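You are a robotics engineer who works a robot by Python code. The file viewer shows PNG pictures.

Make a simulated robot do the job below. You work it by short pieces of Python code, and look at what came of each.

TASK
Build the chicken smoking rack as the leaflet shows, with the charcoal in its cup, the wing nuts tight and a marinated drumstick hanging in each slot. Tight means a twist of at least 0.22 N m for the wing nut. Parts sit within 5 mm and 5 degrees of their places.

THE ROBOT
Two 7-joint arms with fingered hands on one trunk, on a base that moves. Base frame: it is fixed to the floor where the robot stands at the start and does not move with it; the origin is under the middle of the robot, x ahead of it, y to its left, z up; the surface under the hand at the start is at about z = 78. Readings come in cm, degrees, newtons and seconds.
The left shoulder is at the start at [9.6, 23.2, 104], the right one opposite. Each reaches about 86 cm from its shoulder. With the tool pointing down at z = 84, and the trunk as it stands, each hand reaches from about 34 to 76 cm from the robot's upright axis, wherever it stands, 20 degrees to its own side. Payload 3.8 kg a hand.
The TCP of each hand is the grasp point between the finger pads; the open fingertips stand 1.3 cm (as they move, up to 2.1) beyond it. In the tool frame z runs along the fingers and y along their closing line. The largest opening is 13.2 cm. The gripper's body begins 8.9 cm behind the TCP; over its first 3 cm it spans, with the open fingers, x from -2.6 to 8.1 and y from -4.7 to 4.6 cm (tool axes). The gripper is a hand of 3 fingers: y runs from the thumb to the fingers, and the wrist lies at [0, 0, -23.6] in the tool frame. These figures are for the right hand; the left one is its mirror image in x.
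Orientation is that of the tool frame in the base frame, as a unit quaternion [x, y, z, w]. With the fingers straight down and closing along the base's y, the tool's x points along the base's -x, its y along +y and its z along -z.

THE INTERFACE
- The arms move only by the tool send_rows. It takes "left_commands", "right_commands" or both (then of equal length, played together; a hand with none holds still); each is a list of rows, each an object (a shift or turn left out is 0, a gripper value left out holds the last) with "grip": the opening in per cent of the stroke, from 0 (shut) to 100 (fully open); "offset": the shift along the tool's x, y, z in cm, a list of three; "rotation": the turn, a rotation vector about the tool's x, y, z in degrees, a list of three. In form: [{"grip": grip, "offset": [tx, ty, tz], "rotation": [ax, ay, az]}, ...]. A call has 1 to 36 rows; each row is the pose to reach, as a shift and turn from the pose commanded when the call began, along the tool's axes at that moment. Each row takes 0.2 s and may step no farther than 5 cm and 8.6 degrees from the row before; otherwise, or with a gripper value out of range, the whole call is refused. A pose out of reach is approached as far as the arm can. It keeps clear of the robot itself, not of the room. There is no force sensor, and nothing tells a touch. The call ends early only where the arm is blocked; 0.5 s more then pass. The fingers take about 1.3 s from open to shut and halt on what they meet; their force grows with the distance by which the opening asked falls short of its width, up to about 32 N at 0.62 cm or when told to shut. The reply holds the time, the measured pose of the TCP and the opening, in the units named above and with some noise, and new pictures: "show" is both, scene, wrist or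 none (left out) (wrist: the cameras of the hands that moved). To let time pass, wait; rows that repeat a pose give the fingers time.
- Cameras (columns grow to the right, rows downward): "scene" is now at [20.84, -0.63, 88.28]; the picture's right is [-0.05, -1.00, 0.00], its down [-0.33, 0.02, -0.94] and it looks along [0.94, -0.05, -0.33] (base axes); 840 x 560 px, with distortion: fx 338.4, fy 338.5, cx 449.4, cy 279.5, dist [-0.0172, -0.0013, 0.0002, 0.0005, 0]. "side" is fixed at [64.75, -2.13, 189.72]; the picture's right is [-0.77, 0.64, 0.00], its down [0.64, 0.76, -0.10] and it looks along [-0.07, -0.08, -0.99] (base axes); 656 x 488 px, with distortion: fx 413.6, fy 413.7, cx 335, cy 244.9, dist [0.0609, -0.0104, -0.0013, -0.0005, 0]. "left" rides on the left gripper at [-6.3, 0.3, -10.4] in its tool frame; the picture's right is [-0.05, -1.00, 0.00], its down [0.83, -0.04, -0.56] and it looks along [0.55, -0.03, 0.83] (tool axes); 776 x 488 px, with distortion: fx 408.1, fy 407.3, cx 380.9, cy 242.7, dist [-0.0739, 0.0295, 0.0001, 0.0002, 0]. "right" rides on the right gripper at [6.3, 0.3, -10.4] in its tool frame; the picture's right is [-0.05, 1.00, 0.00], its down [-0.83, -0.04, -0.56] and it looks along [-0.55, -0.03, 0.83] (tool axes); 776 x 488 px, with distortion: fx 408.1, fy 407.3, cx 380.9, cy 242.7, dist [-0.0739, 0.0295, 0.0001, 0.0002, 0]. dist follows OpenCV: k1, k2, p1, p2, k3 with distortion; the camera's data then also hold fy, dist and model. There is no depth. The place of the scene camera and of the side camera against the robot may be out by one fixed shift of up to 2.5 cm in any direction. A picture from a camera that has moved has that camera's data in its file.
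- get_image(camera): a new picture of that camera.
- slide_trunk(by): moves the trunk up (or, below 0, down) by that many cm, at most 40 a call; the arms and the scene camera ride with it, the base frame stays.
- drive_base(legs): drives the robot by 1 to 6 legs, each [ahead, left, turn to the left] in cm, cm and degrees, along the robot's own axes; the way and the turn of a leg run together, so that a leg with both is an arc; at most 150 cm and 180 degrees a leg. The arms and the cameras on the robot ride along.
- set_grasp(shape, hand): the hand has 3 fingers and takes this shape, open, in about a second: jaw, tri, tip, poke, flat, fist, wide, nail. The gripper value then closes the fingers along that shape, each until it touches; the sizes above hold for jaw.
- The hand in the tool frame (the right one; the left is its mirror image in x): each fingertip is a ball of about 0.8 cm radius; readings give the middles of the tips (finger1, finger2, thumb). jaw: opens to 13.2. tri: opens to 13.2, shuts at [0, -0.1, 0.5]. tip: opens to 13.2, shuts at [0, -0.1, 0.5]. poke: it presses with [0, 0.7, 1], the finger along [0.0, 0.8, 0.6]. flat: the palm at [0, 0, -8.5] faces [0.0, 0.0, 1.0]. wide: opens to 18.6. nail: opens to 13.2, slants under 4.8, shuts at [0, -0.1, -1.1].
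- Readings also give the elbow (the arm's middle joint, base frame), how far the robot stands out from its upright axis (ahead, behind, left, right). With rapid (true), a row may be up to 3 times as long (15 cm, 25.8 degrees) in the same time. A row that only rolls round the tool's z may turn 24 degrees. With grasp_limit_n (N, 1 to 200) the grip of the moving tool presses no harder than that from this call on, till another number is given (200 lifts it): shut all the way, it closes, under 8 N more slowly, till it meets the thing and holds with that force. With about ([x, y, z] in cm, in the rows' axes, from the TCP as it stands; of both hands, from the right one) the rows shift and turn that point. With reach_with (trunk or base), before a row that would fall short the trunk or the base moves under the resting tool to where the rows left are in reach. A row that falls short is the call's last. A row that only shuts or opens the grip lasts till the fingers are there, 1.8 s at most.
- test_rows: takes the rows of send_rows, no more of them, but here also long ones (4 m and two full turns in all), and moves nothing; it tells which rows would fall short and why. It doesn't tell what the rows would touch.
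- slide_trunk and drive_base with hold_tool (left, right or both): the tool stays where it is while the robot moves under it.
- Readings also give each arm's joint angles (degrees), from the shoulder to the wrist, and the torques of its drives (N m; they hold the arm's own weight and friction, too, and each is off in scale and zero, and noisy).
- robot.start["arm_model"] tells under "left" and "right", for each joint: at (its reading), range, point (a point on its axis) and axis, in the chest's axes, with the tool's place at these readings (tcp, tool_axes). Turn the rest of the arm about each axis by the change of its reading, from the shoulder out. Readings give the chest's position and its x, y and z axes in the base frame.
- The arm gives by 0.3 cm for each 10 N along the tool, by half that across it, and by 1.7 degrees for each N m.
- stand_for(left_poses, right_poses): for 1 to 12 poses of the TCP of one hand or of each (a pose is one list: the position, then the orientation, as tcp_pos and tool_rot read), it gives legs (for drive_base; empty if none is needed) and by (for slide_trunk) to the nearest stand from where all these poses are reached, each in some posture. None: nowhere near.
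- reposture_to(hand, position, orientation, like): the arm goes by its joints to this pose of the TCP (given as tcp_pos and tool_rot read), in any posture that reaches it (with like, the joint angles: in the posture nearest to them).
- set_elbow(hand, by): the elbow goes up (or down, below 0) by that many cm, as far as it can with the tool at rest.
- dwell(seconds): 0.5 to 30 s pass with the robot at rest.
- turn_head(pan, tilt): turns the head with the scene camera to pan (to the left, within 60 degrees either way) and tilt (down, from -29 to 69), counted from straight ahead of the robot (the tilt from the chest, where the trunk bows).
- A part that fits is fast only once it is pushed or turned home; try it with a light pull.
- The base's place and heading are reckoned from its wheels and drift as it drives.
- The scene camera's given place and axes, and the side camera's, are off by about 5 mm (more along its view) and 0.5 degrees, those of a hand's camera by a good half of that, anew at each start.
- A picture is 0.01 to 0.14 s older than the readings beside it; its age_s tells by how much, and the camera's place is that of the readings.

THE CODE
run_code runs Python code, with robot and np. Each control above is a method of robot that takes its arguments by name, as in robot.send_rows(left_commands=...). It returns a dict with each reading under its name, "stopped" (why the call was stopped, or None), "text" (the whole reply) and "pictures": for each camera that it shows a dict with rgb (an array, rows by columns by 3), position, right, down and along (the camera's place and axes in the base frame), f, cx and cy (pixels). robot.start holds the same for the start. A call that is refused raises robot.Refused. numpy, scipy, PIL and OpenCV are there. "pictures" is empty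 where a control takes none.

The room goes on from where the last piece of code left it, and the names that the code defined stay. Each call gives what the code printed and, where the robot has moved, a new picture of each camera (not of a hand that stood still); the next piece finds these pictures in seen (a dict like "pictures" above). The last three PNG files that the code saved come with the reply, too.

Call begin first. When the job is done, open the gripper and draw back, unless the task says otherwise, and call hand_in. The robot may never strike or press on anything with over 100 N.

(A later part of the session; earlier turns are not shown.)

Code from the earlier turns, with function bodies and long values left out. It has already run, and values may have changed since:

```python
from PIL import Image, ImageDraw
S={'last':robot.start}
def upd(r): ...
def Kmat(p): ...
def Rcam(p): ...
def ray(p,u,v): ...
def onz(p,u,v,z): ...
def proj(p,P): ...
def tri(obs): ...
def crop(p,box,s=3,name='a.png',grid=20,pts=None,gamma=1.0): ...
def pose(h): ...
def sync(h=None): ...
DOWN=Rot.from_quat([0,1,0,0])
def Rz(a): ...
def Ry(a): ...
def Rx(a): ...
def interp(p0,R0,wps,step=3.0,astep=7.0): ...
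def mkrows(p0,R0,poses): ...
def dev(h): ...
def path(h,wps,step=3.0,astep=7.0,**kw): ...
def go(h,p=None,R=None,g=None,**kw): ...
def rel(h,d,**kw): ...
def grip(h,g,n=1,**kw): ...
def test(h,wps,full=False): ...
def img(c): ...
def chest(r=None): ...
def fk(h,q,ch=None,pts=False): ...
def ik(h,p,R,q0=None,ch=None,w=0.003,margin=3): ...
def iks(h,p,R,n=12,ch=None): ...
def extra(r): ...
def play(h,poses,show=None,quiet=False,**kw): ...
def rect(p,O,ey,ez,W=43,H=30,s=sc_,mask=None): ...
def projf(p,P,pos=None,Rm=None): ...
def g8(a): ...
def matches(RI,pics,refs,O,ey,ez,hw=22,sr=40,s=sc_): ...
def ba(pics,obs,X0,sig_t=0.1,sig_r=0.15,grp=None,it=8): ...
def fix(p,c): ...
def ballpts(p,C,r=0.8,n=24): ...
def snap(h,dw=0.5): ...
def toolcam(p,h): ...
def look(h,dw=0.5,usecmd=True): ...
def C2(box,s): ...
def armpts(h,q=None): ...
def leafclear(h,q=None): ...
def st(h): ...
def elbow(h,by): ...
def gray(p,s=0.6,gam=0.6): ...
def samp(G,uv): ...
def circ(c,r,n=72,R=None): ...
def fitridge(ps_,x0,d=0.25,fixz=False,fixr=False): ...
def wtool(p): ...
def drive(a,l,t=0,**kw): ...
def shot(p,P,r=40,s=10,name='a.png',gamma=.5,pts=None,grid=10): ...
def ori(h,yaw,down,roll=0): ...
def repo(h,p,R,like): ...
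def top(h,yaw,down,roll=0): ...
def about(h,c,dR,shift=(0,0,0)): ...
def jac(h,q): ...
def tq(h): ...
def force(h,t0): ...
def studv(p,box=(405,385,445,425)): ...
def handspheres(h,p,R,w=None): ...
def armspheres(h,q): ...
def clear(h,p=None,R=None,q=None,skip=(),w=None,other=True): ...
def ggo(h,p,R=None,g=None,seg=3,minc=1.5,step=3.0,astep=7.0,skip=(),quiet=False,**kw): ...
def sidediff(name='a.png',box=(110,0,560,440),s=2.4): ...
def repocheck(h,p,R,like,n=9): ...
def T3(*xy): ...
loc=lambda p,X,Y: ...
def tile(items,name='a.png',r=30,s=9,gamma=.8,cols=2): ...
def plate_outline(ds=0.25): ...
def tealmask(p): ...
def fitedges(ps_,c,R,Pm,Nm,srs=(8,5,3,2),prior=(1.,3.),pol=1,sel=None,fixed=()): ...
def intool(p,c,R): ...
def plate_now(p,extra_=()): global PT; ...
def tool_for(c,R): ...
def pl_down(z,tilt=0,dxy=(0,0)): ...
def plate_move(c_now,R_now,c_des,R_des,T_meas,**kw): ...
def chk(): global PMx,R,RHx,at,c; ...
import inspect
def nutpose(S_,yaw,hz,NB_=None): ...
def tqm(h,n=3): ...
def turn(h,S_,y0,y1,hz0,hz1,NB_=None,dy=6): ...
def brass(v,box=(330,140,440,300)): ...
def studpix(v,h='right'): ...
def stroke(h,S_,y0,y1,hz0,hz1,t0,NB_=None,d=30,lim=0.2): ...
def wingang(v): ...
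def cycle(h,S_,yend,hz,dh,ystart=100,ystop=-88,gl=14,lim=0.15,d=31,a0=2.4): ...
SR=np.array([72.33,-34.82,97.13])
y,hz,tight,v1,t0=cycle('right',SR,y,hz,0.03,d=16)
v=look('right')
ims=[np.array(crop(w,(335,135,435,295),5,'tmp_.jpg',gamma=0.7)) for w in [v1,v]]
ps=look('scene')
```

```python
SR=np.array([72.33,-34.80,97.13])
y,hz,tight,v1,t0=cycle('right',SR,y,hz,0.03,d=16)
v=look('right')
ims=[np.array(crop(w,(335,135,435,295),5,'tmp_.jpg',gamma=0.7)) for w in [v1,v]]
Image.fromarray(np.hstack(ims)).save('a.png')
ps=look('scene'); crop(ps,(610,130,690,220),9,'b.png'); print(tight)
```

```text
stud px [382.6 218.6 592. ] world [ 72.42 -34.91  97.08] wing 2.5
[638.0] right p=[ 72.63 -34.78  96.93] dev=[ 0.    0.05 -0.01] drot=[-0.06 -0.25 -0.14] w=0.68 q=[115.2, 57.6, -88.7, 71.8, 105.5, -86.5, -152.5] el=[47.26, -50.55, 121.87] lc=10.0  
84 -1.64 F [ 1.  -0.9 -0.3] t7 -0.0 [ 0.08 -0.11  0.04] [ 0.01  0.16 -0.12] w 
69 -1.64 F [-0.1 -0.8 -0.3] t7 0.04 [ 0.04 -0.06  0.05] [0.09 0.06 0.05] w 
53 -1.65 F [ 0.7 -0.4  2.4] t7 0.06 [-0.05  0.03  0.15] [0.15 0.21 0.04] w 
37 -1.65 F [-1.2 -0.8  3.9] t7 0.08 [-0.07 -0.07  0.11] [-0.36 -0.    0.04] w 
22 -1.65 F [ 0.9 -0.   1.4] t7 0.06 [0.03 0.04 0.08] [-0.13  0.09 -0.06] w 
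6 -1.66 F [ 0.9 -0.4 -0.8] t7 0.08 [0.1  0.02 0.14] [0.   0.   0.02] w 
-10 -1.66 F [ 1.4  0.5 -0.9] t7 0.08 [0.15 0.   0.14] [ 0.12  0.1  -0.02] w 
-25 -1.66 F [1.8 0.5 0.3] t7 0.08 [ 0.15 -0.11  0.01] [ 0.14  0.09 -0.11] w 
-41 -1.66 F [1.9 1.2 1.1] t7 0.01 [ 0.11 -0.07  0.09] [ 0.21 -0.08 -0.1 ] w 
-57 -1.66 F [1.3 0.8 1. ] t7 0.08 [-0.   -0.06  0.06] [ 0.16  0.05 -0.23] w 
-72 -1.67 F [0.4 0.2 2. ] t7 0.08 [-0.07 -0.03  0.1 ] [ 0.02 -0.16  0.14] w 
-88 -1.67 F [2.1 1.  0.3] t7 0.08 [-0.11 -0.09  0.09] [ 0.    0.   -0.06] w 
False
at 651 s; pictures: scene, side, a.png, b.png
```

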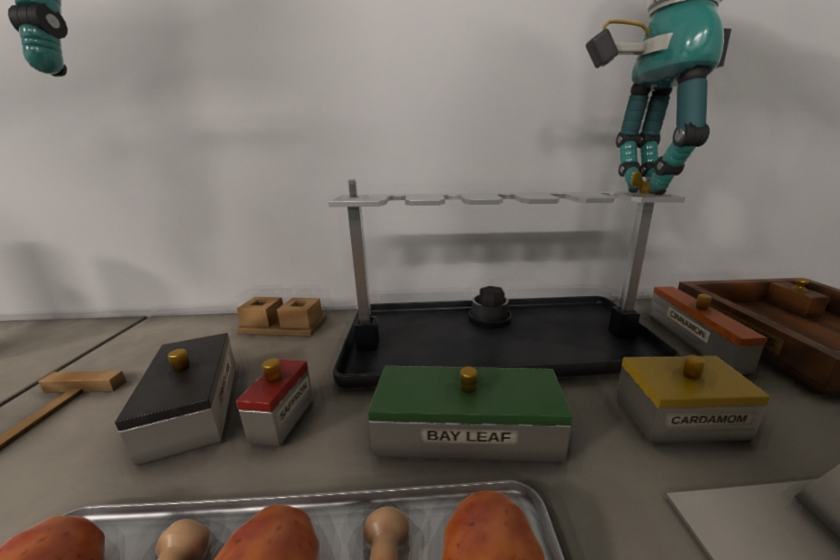

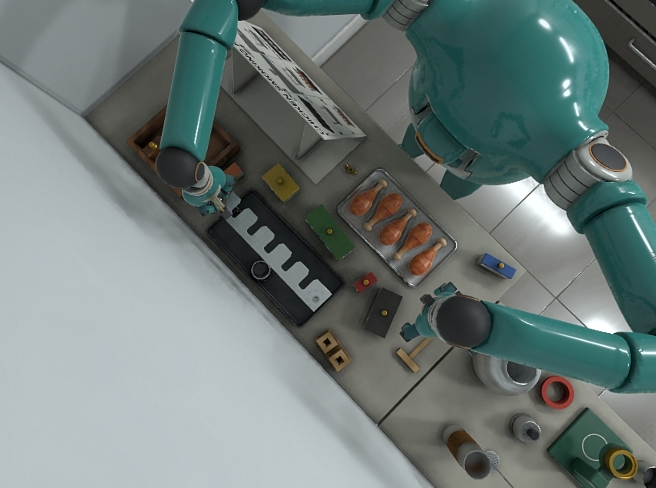

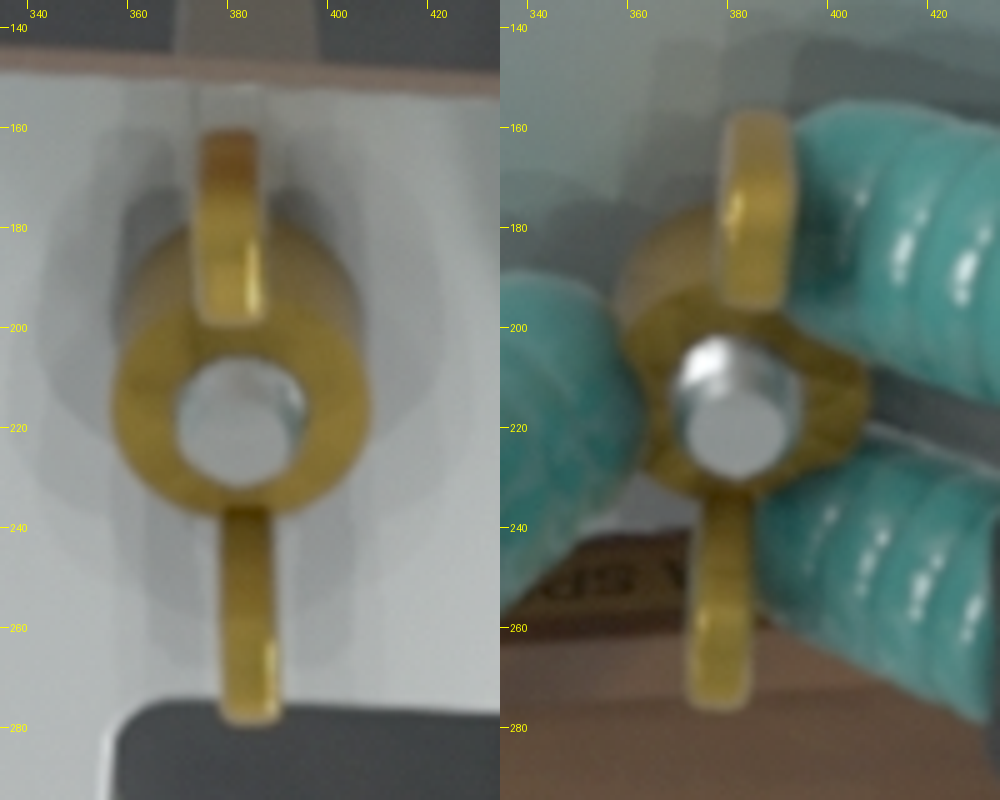

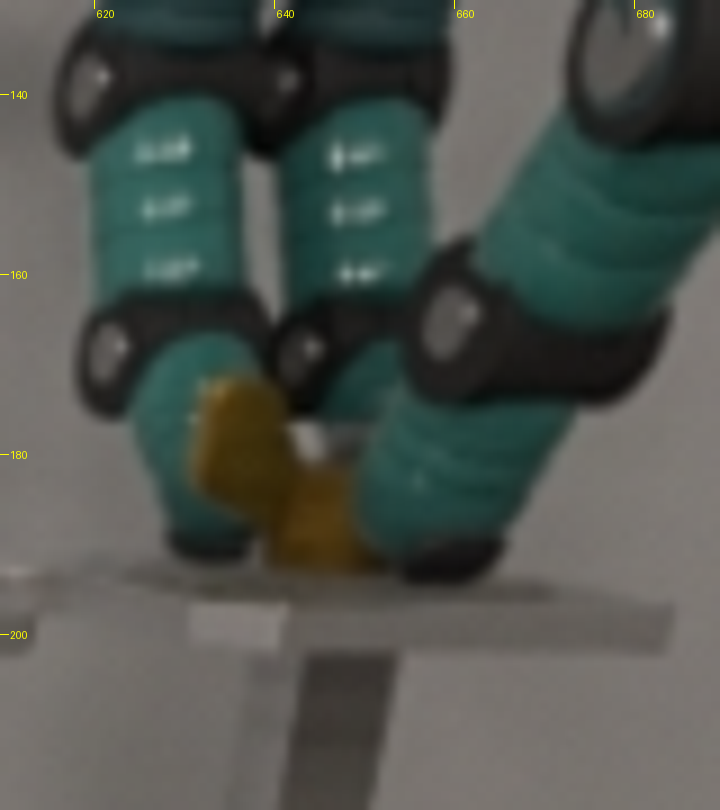

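```python
y,hz,tight,v1,t0=cycle('right',SR,y,hz,0.02,ystart=90,d=12,gl=20)
v=look('right')
ims=[np.array(crop(w,(335,135,435,295),5,'tmp_.jpg',gamma=0.7)) for w in [v1,v]]
Image.fromarray(np.hstack(ims)).save('a.png')
ps=look('scene'); crop(ps,(610,130,690,220),9,'b.png'); print(tight)
```

```text
stud px [380.1 221.  618. ] world [ 72.42 -34.81  97.08] wing -1.1
[660.7] right p=[ 72.6  -35.    96.98] dev=[-0.02 -0.1   0.07] drot=[-0.08  0.08 -0.  ] w=0.63 q=[115.1, 57.7, -89.0, 71.7, 105.8, -86.5, -139.9] el=[46.95, -50.59, 121.6] lc=10.1  
75 -1.67 F [ 0.7  0.3 -1. ] t7 0.04 [-0.02  0.03  0.11] [-0.18 -0.14 -0.21] w 
64 -1.67 F [ 0.5  0.4 -1.1] t7 0.02 [-0.02 -0.13  0.09] [-0.06  0.1   0.1 ] w 
52 -1.67 F [-1.3 -0.4  0.8] t7 0.08 [ 0.02 -0.13  0.09] [ 0.21  0.1  -0.24] w 
40 -1.68 F [-1.  -0.1  0.4] t7 0.08 [-0.03 -0.18  0.07] [ 0.11  0.04 -0.04] w 
29 -1.68 F [-0.3  0.   0.3] t7 0.02 [ 0.   -0.17  0.07] [ 0.08  0.14 -0.13] w 
17 -1.68 F [ 0.1  0.1 -0. ] t7 0.08 [-0.11 -0.1   0.18] [0.   0.   0.07] w 
5 -1.68 F [-0.1  0.1  0.7] t7 0.08 [-0.02  0.02  0.09] [0.11 0.12 0.1 ] w 
-6 -1.68 F [ 2.1  0.7 -0.2] t7 0.02 [-0.05 -0.1   0.26] [ 0.13  0.22 -0.28] w 
-18 -1.68 F [3.1 0.6 1.6] t7 0.1 [ 0.18 -0.12  0.15] [ 0.13  0.1  -0.14] w 
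-30 -1.68 F [3.2 0.7 1.1] t7 0.0 [ 0.01 -0.04  0.12] [ 0.19 -0.17 -0.21] w 
-41 -1.68 F [ 1.7 -0.6 -1.1] t7 0.02 [ 0.17 -0.06  0.18] [ 0.03 -0.25  0.03] w 
-53 -1.69 F [ 1.9 -0.1 -0.6] t7 0.1 [ 0.17 -0.07  0.18] [ 0.1  -0.31  0.3 ] w 
-65 -1.69 F [ 3.1 -0.6 -0.8] t7 0.02 [ 0.23 -0.07  0.12] [-0.1   0.06  0.1 ] w 
-76 -1.69 F [ 2.8 -0.1  1. ] t7 0.02 [ 0.21 -0.08  0.13] [ 0.   0.  -0.1] w 
-88 -1.69 F [ 1.3 -1.3  2.7] t7 0.12 [-0.06 -0.04  0.08] [0.08 0.08 0.27] w 
False
at 674 s; pictures: scene, side, a.png, b.png
```

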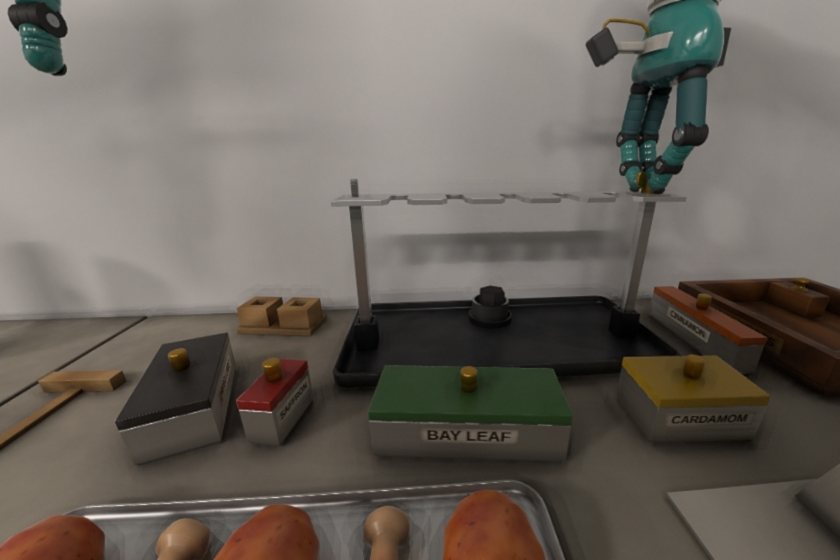

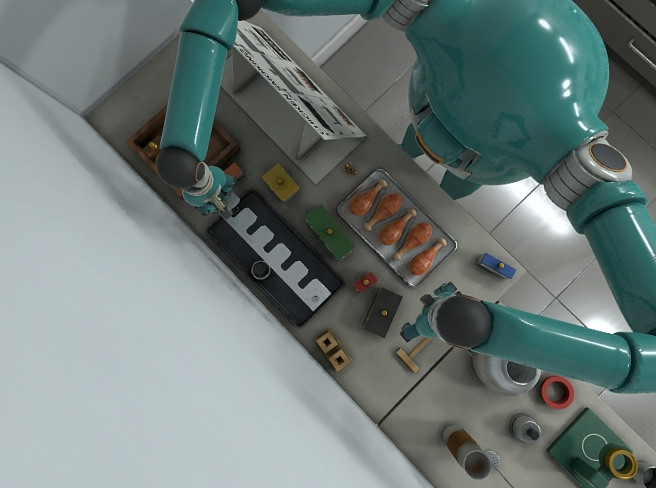

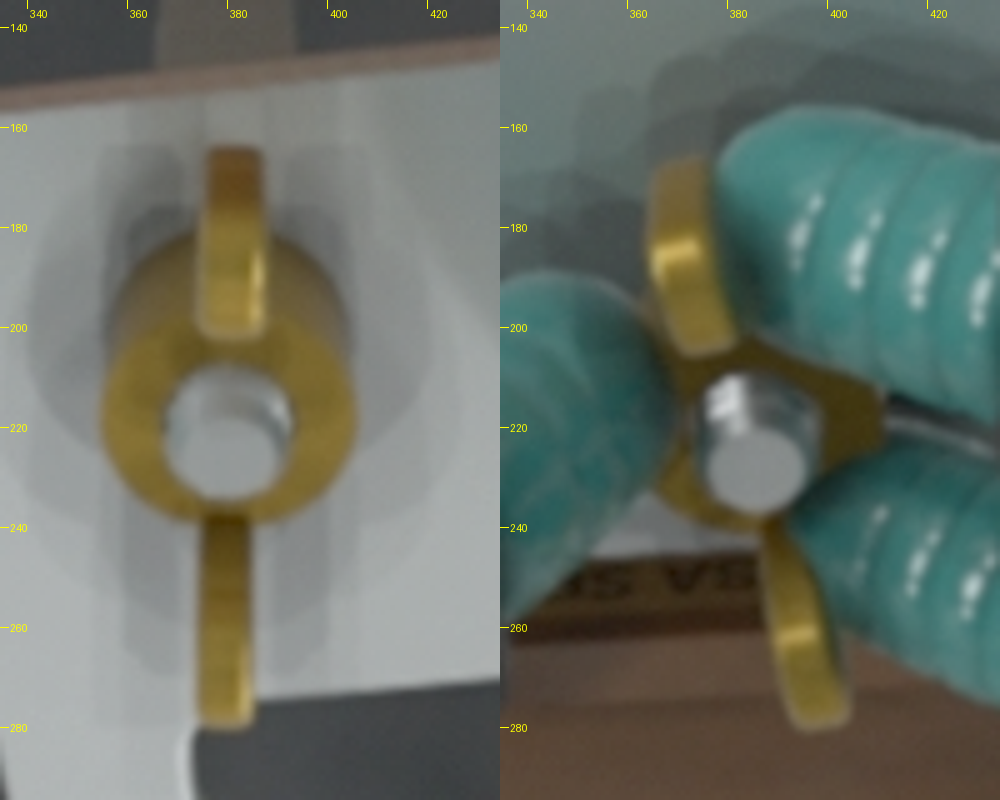

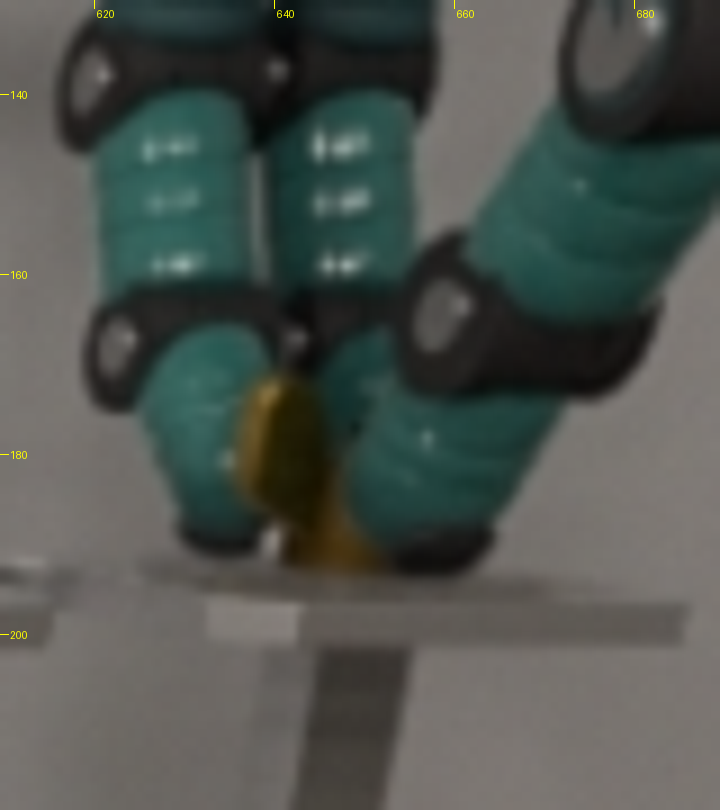

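```python
y,hz,tight,v1,t0=cycle('right',SR,y,-1.74,0.0,ystart=102,d=7,gl=20,lim=0.18)
v=look('right')
ims=[np.array(crop(w,(335,135,435,295),5,'tmp_.jpg',gamma=0.7)) for w in [v1,v]]
Image.fromarray(np.hstack(ims)).save('a.png')
ps=look('scene'); crop(ps,(610,130,690,220),9,'b.png'); print(tight,y,tqm('right',4)-t0)
```

```text
stud px [378. 221. 648.] world [ 72.31 -34.94  97.08] wing 6.0
[684.1] right p=[ 72.69 -34.91  97.05] dev=[ 0.06 -0.11  0.21] drot=[-0.02  0.16 -0.32] w=0.83 q=[114.1, 57.3, -87.6, 71.0, 105.1, -87.3, -157.8] el=[47.3, -50.29, 121.23] lc=9.9  
98 -1.74 F [0.7 1.4 0.3] t7 0.04 [-0.08 -0.06  0.11] [-0.   -0.    0.06] w 
91 -1.74 F [ 1.4  0.9 -0.4] t7 -0.01 [-0.02 -0.15  0.07] [ 0.08  0.08 -0.02] w 
84 -1.74 F [ 1.2  0.9 -0.9] t7 0.09 [-0.   -0.14  0.06] [ 0.08  0.08 -0.02] w 
78 -1.74 F [ 0.5  0.4 -0.6] t7 0.0 [ 0.   -0.13  0.06] [0.18 0.14 0.29] w 
71 -1.74 F [1.6 1.4 0.7] t7 0.1 [ 0.01 -0.11  0.08] [ 0.16 -0.03 -0.17] w 
64 -1.74 F [0.9 1.6 1. ] t7 0.08 [ 0.03 -0.06  0.08] [0.04 0.16 0.28] w 
57 -1.74 F [0.1 1.8 2.9] t7 0.1 [-0.1  -0.04  0.11] [0.05 0.16 0.24] w 
50 -1.74 F [ 1.2  1.2 -0.1] t7 0.12 [-0.07 -0.07  0.09] [0.16 0.2  0.27] w 
43 -1.74 F [1.4 0.5 2.2] t7 0.14 [-0.04 -0.19  0.22] [-0.02 -0.26  0.13] w 
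36 -1.74 F [3.  1.5 0.2] t7 0.18 [-0.02 -0.19  0.21] [-0.07 -0.14  0.22] w 
29 -1.74 F [ 2.   0.5 -0.5] t7 0.18 [-0.02 -0.18  0.21] [ 0.17 -0.19  0.19] w 
22 -1.74 F [2.1 0.4 0.9] t7 0.2 [-0.02 -0.08  0.12] [-0.11 -0.02  0.13] w 
True 22.351696248350407 [ 1.38 -0.13  0.58 -1.16 -0.18  0.21  0.18]
at 696 s; pictures: scene, right, side, a.png, b.png
```

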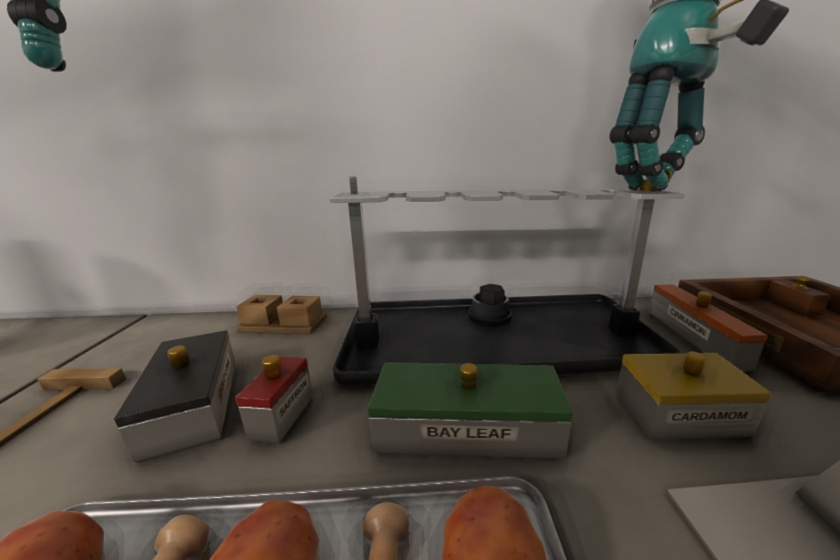

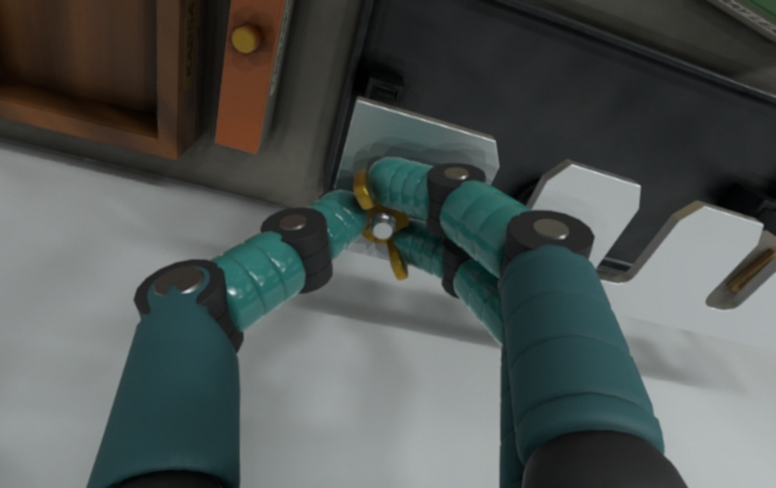

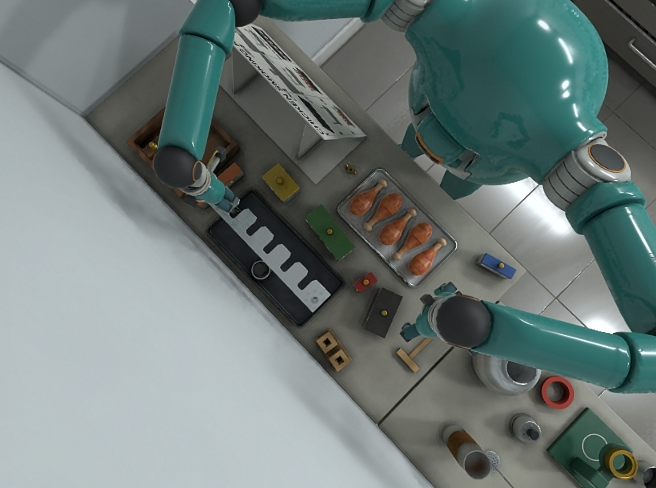

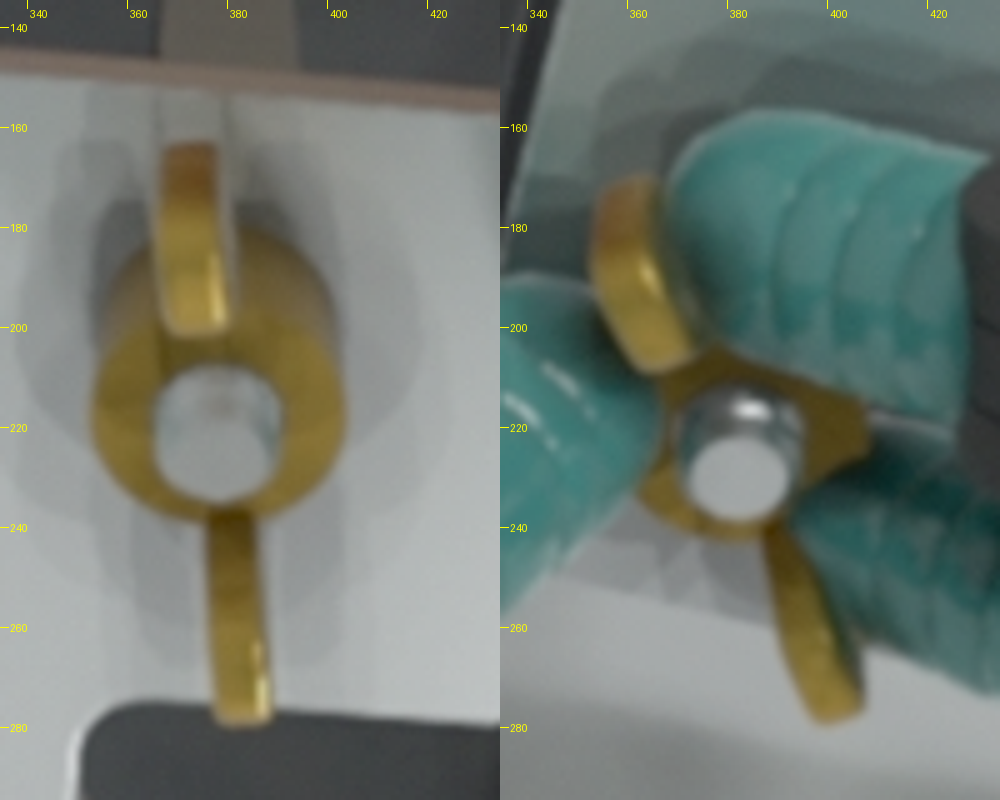

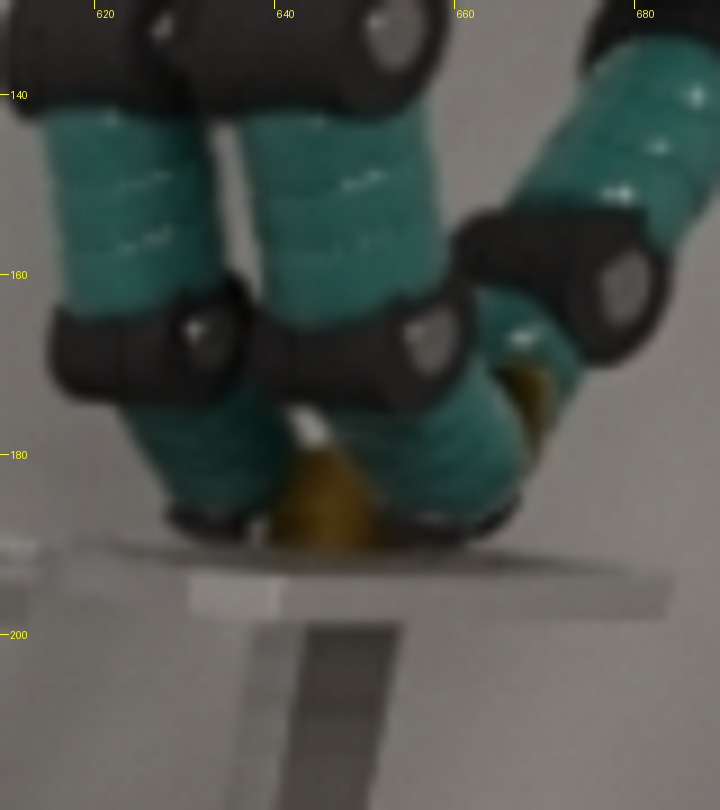

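```python
t0R=t0.copy()
grip('right',0,n=3,grasp_limit_n=32); print(tqm('right',3)-t0)
def wing_in_tool(v,h='right'):
    M,m=brass(v); yy,xx=np.nonzero(M); yy=yy+140; xx=xx+330
    a=yy>258; b=yy<190
    return np.degrees(np.arctan2(xx[a].mean()-xx[b].mean(),yy[a].mean()-yy[b].mean()))
vs=[]
for k in range(10):
    turn('right',SR,y,y-5,hz,hz); y-=5
    t=tqm('right',2); v=look('right'); vs.append(v); print(round(y),'t7',round(t[6]-t0[6],3),'F',force('right',t0).round(1),'lag',round(wing_in_tool(v),1),dev('right'))
    if t[6]-t0[6]>0.36: break
ims=[np.array(crop(w,(335,135,435,295),5,'tmp_.jpg',gamma=0.7)) for w in [vs[0],vs[-1]]]
Image.fromarray(np.hstack(ims)).save('a.png')
ps=look('scene'); crop(ps,(610,130,690,220),9,'b.png')
```

```text
[697.0] right p=[ 72.35 -35.2   96.93] dev=[-0.02 -0.1   0.09] drot=[0.   0.   0.13] w=0.64 q=[118.2, 58.5, -94.4, 72.8, 109.0, -83.8, -75.8] el=[46.86, -50.5, 122.92] lc=11.2  
[ 1.74 -0.27  0.82 -1.12 -0.14  0.3   0.17]
17 t7 0.18 F [3.  0.6 1.7] lag 23.7 (array([-0.02, -0.09,  0.09]), array([0.1 , 0.13, 0.37]))
12 t7 0.21 F [ 3.1  0.1 -0.2] lag 23.9 (array([-0.16, -0.14,  0.1 ]), array([-0.02,  0.23,  0.39]))
7 t7 0.23 F [ 3.1 -0.1  1.5] lag 24.3 (array([-0.17, -0.13,  0.11]), array([0.23, 0.01, 0.91]))
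2 t7 0.25 F [ 3.7 -0.9  1.6] lag 24.5 (array([-0.15, -0.11,  0.12]), array([-0.12,  0.23,  0.4 ]))
-3 t7 0.25 F [ 4.  -0.   1.2] lag 25.2 (array([-0.06,  0.04,  0.17]), array([-0.12, -0.11,  0.47]))
-8 t7 0.29 F [ 3.7 -0.4  2.1] lag 25.6 (array([-0.05,  0.06,  0.18]), array([0.01, 0.11, 0.77]))
-13 t7 0.325 F [ 3.9 -0.5  2.1] lag 26.2 (array([-0.14,  0.1 ,  0.18]), array([0.25, 0.2 , 0.59]))
-18 t7 0.355 F [ 5.9 -1.8  1.7] lag 26.9 (array([-0.1 ,  0.09,  0.17]), array([0.24, 0.08, 0.51]))
-23 t7 0.38 F [ 5.5 -1.7  1.6] lag 27.3 (array([-0.1 ,  0.11,  0.17]), array([0.05, 0.22, 0.5 ]))
at 717 s; pictures: scene, right, side, a.png, b.png
```

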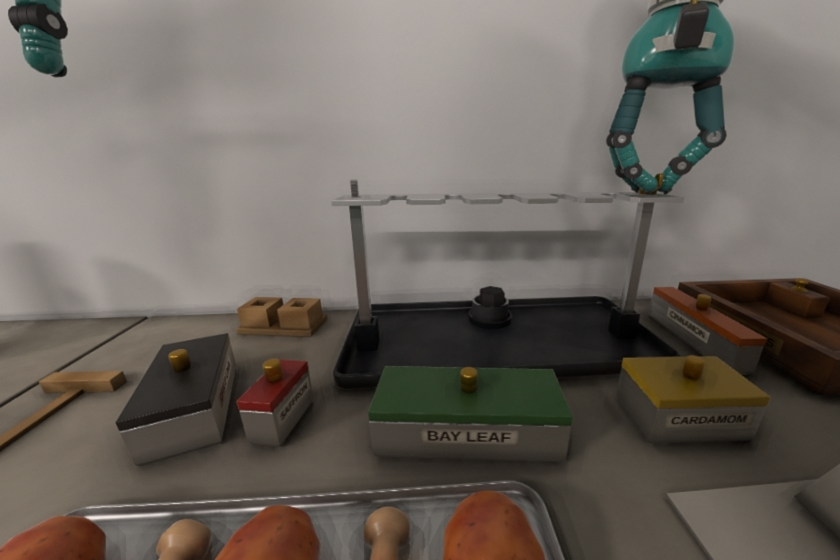

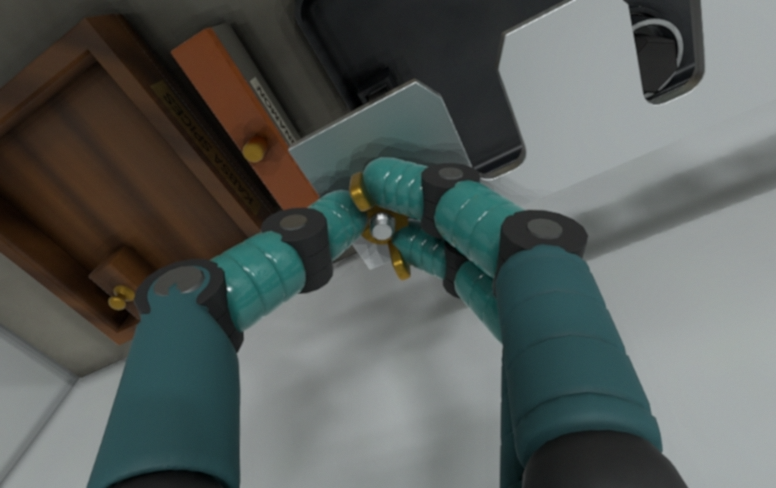

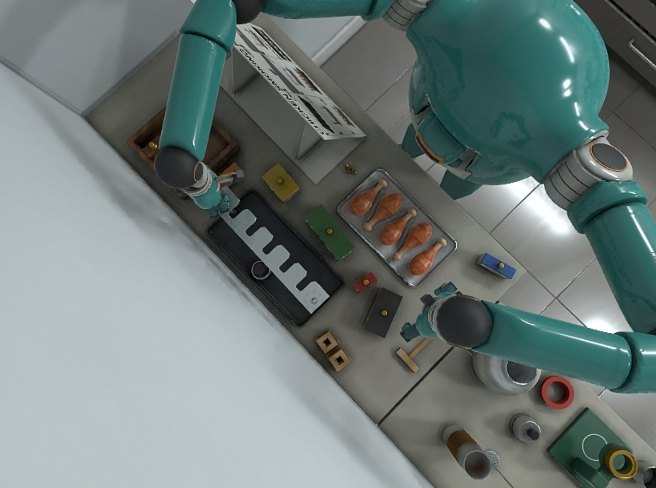

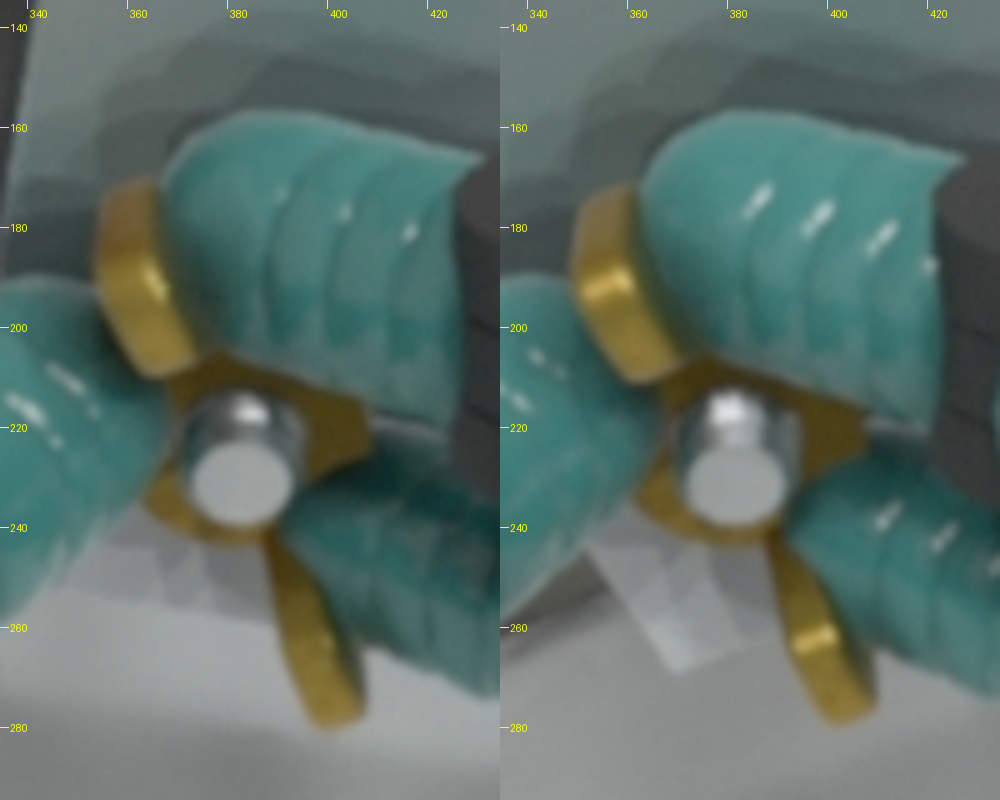

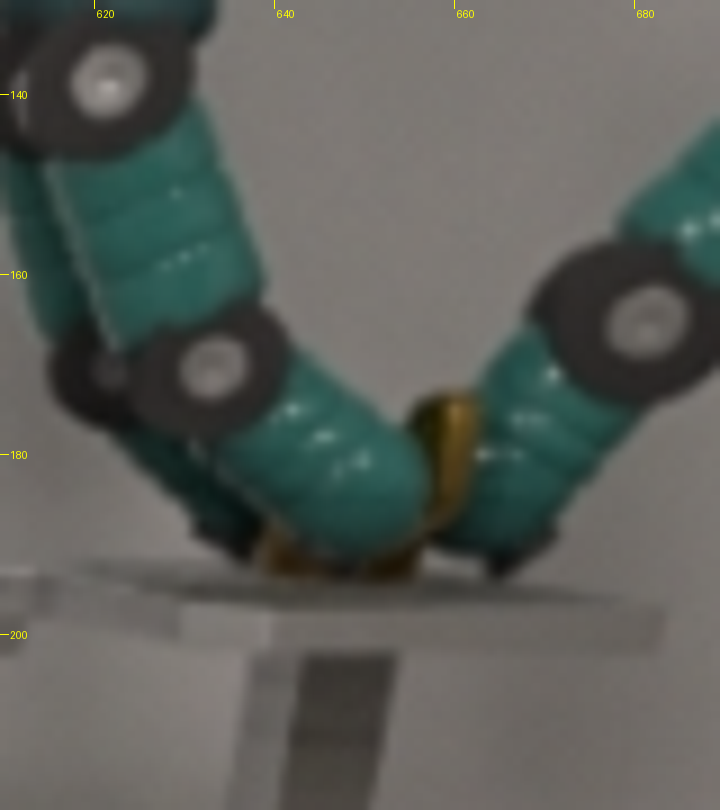

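```python
turn('right',SR,y,y+2,hz,hz); y+=2
grip('right',42); print(tqm('right',3)-t0)
v=look('right')
rel('right',[0,0,5],step=1.5)
v2=look('right')
crop(v,(300,120,470,310),5,'a.png',gamma=0.7)
ps=look('scene'); crop(ps,(310,140,710,360),2.5,'b.png')
NUTR=dict(y=y)
```

```text
[719.3] right p=[ 72.33 -35.05  97.11] dev=[ 0.18 -0.01  0.27] drot=[ 0.15  0.2  -0.08] w=5.66 q=[119.7, 57.8, -98.2, 72.4, 111.6, -82.1, -33.4] el=[46.54, -50.08, 123.83] lc=12.0  
[-0.15 -0.84 -0.18 -0.69  0.02  0.02 -0.01]
[722.6] right p=[ 72.2  -35.08 101.9 ] dev=[ 0.05 -0.04  0.06] drot=[0.15 0.2  0.03] w=5.62 q=[123.1, 58.0, -95.9, 69.7, 112.6, -88.1, -34.5] el=[46.02, -50.0, 125.52] lc=13.4
at 724 s; pictures: scene, right, side, a.png, b.png
```

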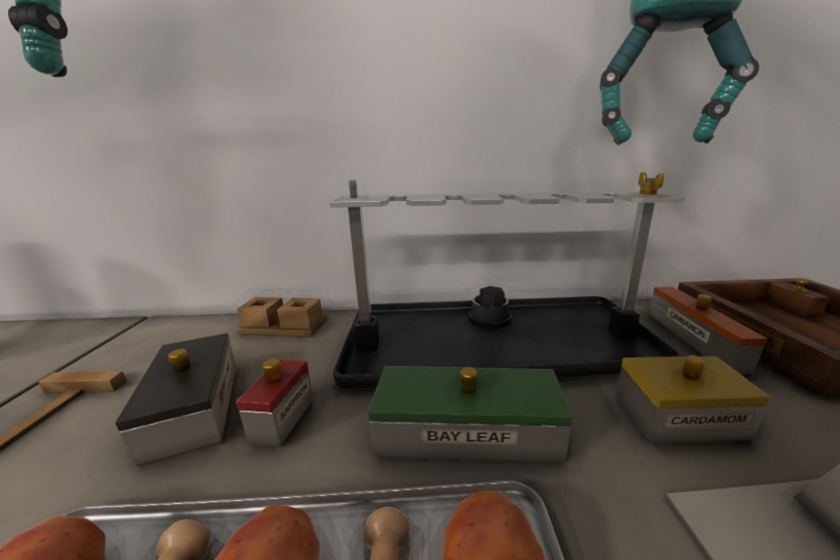

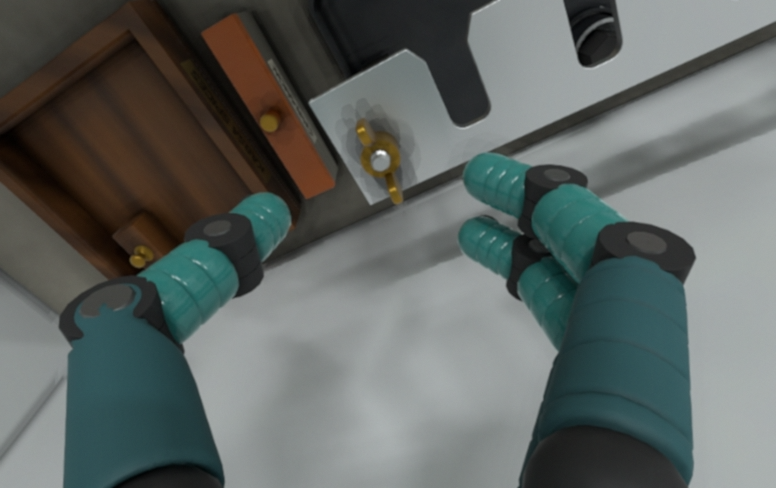

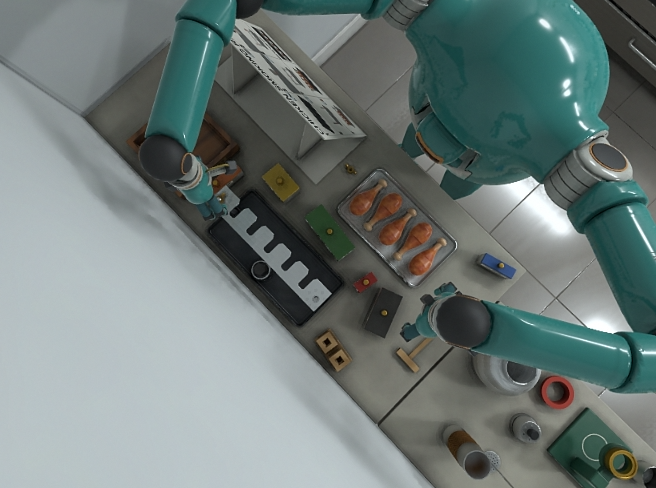

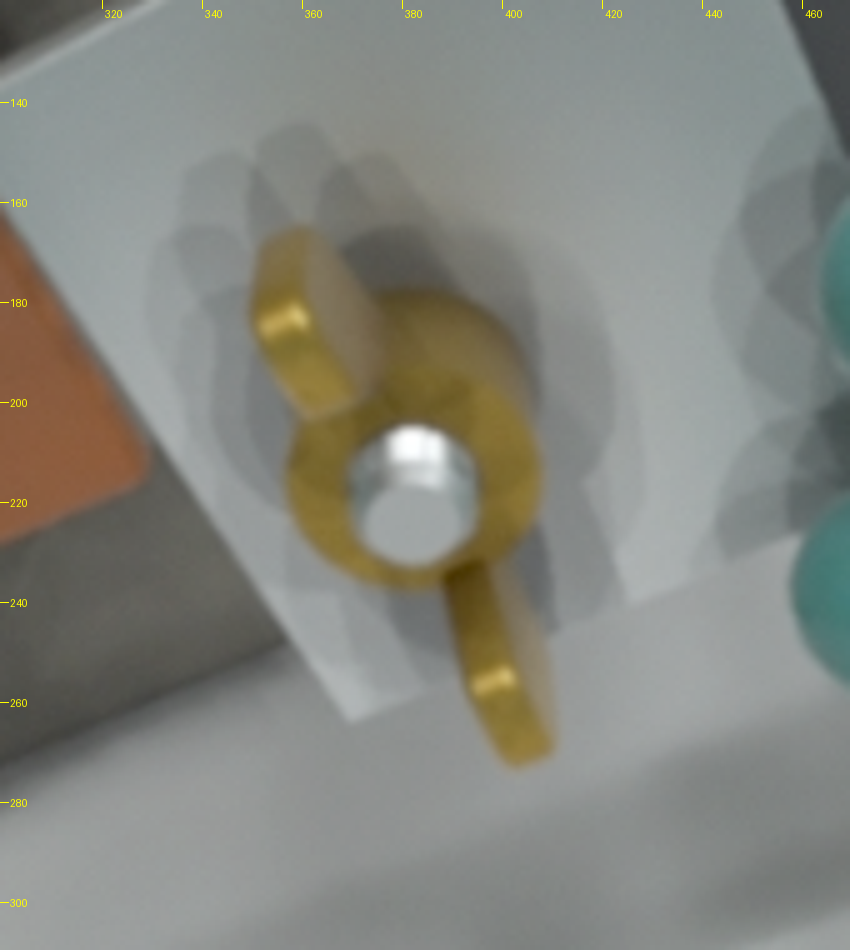

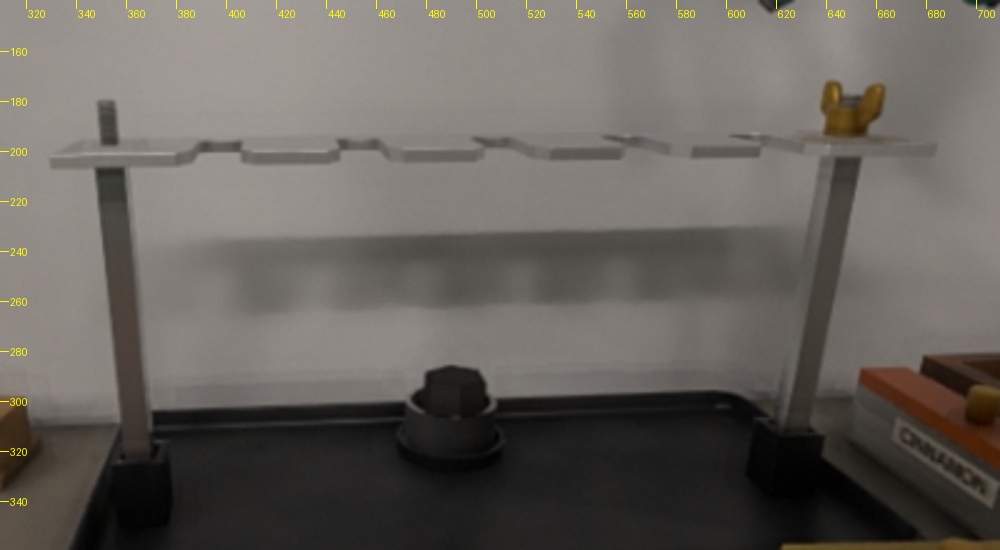

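```python
ggo('right',np.array([66,-28,106.]),Rz(0)*DOWN,skip=('clutter',))
ggo('right',np.array([51,-16,108.]),Rz(0)*DOWN,skip=('clutter',))
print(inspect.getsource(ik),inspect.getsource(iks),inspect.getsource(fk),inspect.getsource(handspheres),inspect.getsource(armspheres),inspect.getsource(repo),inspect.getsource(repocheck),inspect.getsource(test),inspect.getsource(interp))
print(S['last']['stands out'],S['last']['chest position'],S['last']['trunk travel left (down, up)'])
```

```text
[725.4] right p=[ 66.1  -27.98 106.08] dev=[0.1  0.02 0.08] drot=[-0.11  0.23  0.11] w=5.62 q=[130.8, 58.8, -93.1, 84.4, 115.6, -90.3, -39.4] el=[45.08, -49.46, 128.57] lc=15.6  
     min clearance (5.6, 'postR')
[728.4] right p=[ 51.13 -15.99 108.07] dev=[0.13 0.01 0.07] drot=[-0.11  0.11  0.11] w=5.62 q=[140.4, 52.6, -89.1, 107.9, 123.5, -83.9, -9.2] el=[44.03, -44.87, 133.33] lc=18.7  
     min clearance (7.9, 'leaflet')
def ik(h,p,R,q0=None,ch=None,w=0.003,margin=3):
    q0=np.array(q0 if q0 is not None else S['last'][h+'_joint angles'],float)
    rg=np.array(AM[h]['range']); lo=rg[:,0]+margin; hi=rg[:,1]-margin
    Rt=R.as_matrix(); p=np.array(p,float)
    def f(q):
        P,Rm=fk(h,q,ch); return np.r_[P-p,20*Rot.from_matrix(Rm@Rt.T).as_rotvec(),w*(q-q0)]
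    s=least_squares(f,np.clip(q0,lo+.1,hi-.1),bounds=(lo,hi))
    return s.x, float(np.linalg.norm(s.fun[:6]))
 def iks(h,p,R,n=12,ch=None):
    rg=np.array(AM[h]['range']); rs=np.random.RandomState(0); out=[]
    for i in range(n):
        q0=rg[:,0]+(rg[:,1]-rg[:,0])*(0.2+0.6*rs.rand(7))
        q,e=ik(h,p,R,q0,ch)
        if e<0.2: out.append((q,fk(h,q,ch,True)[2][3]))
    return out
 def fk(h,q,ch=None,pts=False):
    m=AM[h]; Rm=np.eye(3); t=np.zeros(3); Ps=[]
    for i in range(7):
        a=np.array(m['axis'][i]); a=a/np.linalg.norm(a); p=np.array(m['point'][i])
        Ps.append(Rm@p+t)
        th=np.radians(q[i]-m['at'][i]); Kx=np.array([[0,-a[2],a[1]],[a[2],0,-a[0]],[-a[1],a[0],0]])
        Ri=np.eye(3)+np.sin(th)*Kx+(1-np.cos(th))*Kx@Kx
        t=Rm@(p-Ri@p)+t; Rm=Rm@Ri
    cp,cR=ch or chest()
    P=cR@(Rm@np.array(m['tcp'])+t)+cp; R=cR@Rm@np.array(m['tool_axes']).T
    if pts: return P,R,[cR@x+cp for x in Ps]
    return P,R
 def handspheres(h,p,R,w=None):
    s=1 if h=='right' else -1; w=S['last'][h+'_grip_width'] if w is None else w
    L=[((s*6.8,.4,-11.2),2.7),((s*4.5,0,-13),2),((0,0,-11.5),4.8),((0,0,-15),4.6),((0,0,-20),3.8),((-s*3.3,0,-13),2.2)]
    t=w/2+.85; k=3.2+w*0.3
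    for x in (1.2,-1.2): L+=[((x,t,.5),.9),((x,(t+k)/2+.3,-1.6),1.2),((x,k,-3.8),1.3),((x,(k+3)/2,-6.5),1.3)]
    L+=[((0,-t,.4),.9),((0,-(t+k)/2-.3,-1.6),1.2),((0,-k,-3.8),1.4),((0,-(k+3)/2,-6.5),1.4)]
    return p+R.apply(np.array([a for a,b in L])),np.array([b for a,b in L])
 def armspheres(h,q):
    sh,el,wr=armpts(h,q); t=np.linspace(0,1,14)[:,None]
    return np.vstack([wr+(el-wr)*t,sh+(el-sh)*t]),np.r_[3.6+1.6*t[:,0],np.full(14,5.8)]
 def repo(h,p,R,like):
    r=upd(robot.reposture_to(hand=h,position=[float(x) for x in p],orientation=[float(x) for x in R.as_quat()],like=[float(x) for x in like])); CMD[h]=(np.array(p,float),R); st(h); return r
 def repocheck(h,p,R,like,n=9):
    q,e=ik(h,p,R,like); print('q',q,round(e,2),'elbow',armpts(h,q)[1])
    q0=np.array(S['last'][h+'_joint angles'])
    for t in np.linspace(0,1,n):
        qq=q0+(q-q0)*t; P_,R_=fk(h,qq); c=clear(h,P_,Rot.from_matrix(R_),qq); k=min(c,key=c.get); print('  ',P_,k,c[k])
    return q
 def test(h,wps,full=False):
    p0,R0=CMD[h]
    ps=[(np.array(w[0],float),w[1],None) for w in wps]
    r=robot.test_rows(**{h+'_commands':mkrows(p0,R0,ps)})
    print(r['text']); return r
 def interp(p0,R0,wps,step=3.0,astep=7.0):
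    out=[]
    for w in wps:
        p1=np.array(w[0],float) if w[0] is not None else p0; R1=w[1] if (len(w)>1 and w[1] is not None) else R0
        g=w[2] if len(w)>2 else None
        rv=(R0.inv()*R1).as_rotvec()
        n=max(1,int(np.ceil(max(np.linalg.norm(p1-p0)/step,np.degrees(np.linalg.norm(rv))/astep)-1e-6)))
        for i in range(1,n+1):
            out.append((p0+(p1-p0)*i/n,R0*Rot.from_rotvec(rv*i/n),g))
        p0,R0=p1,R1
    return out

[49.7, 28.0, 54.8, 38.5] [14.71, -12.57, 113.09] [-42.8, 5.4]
at 728 s; pictures: scene, right, side
```

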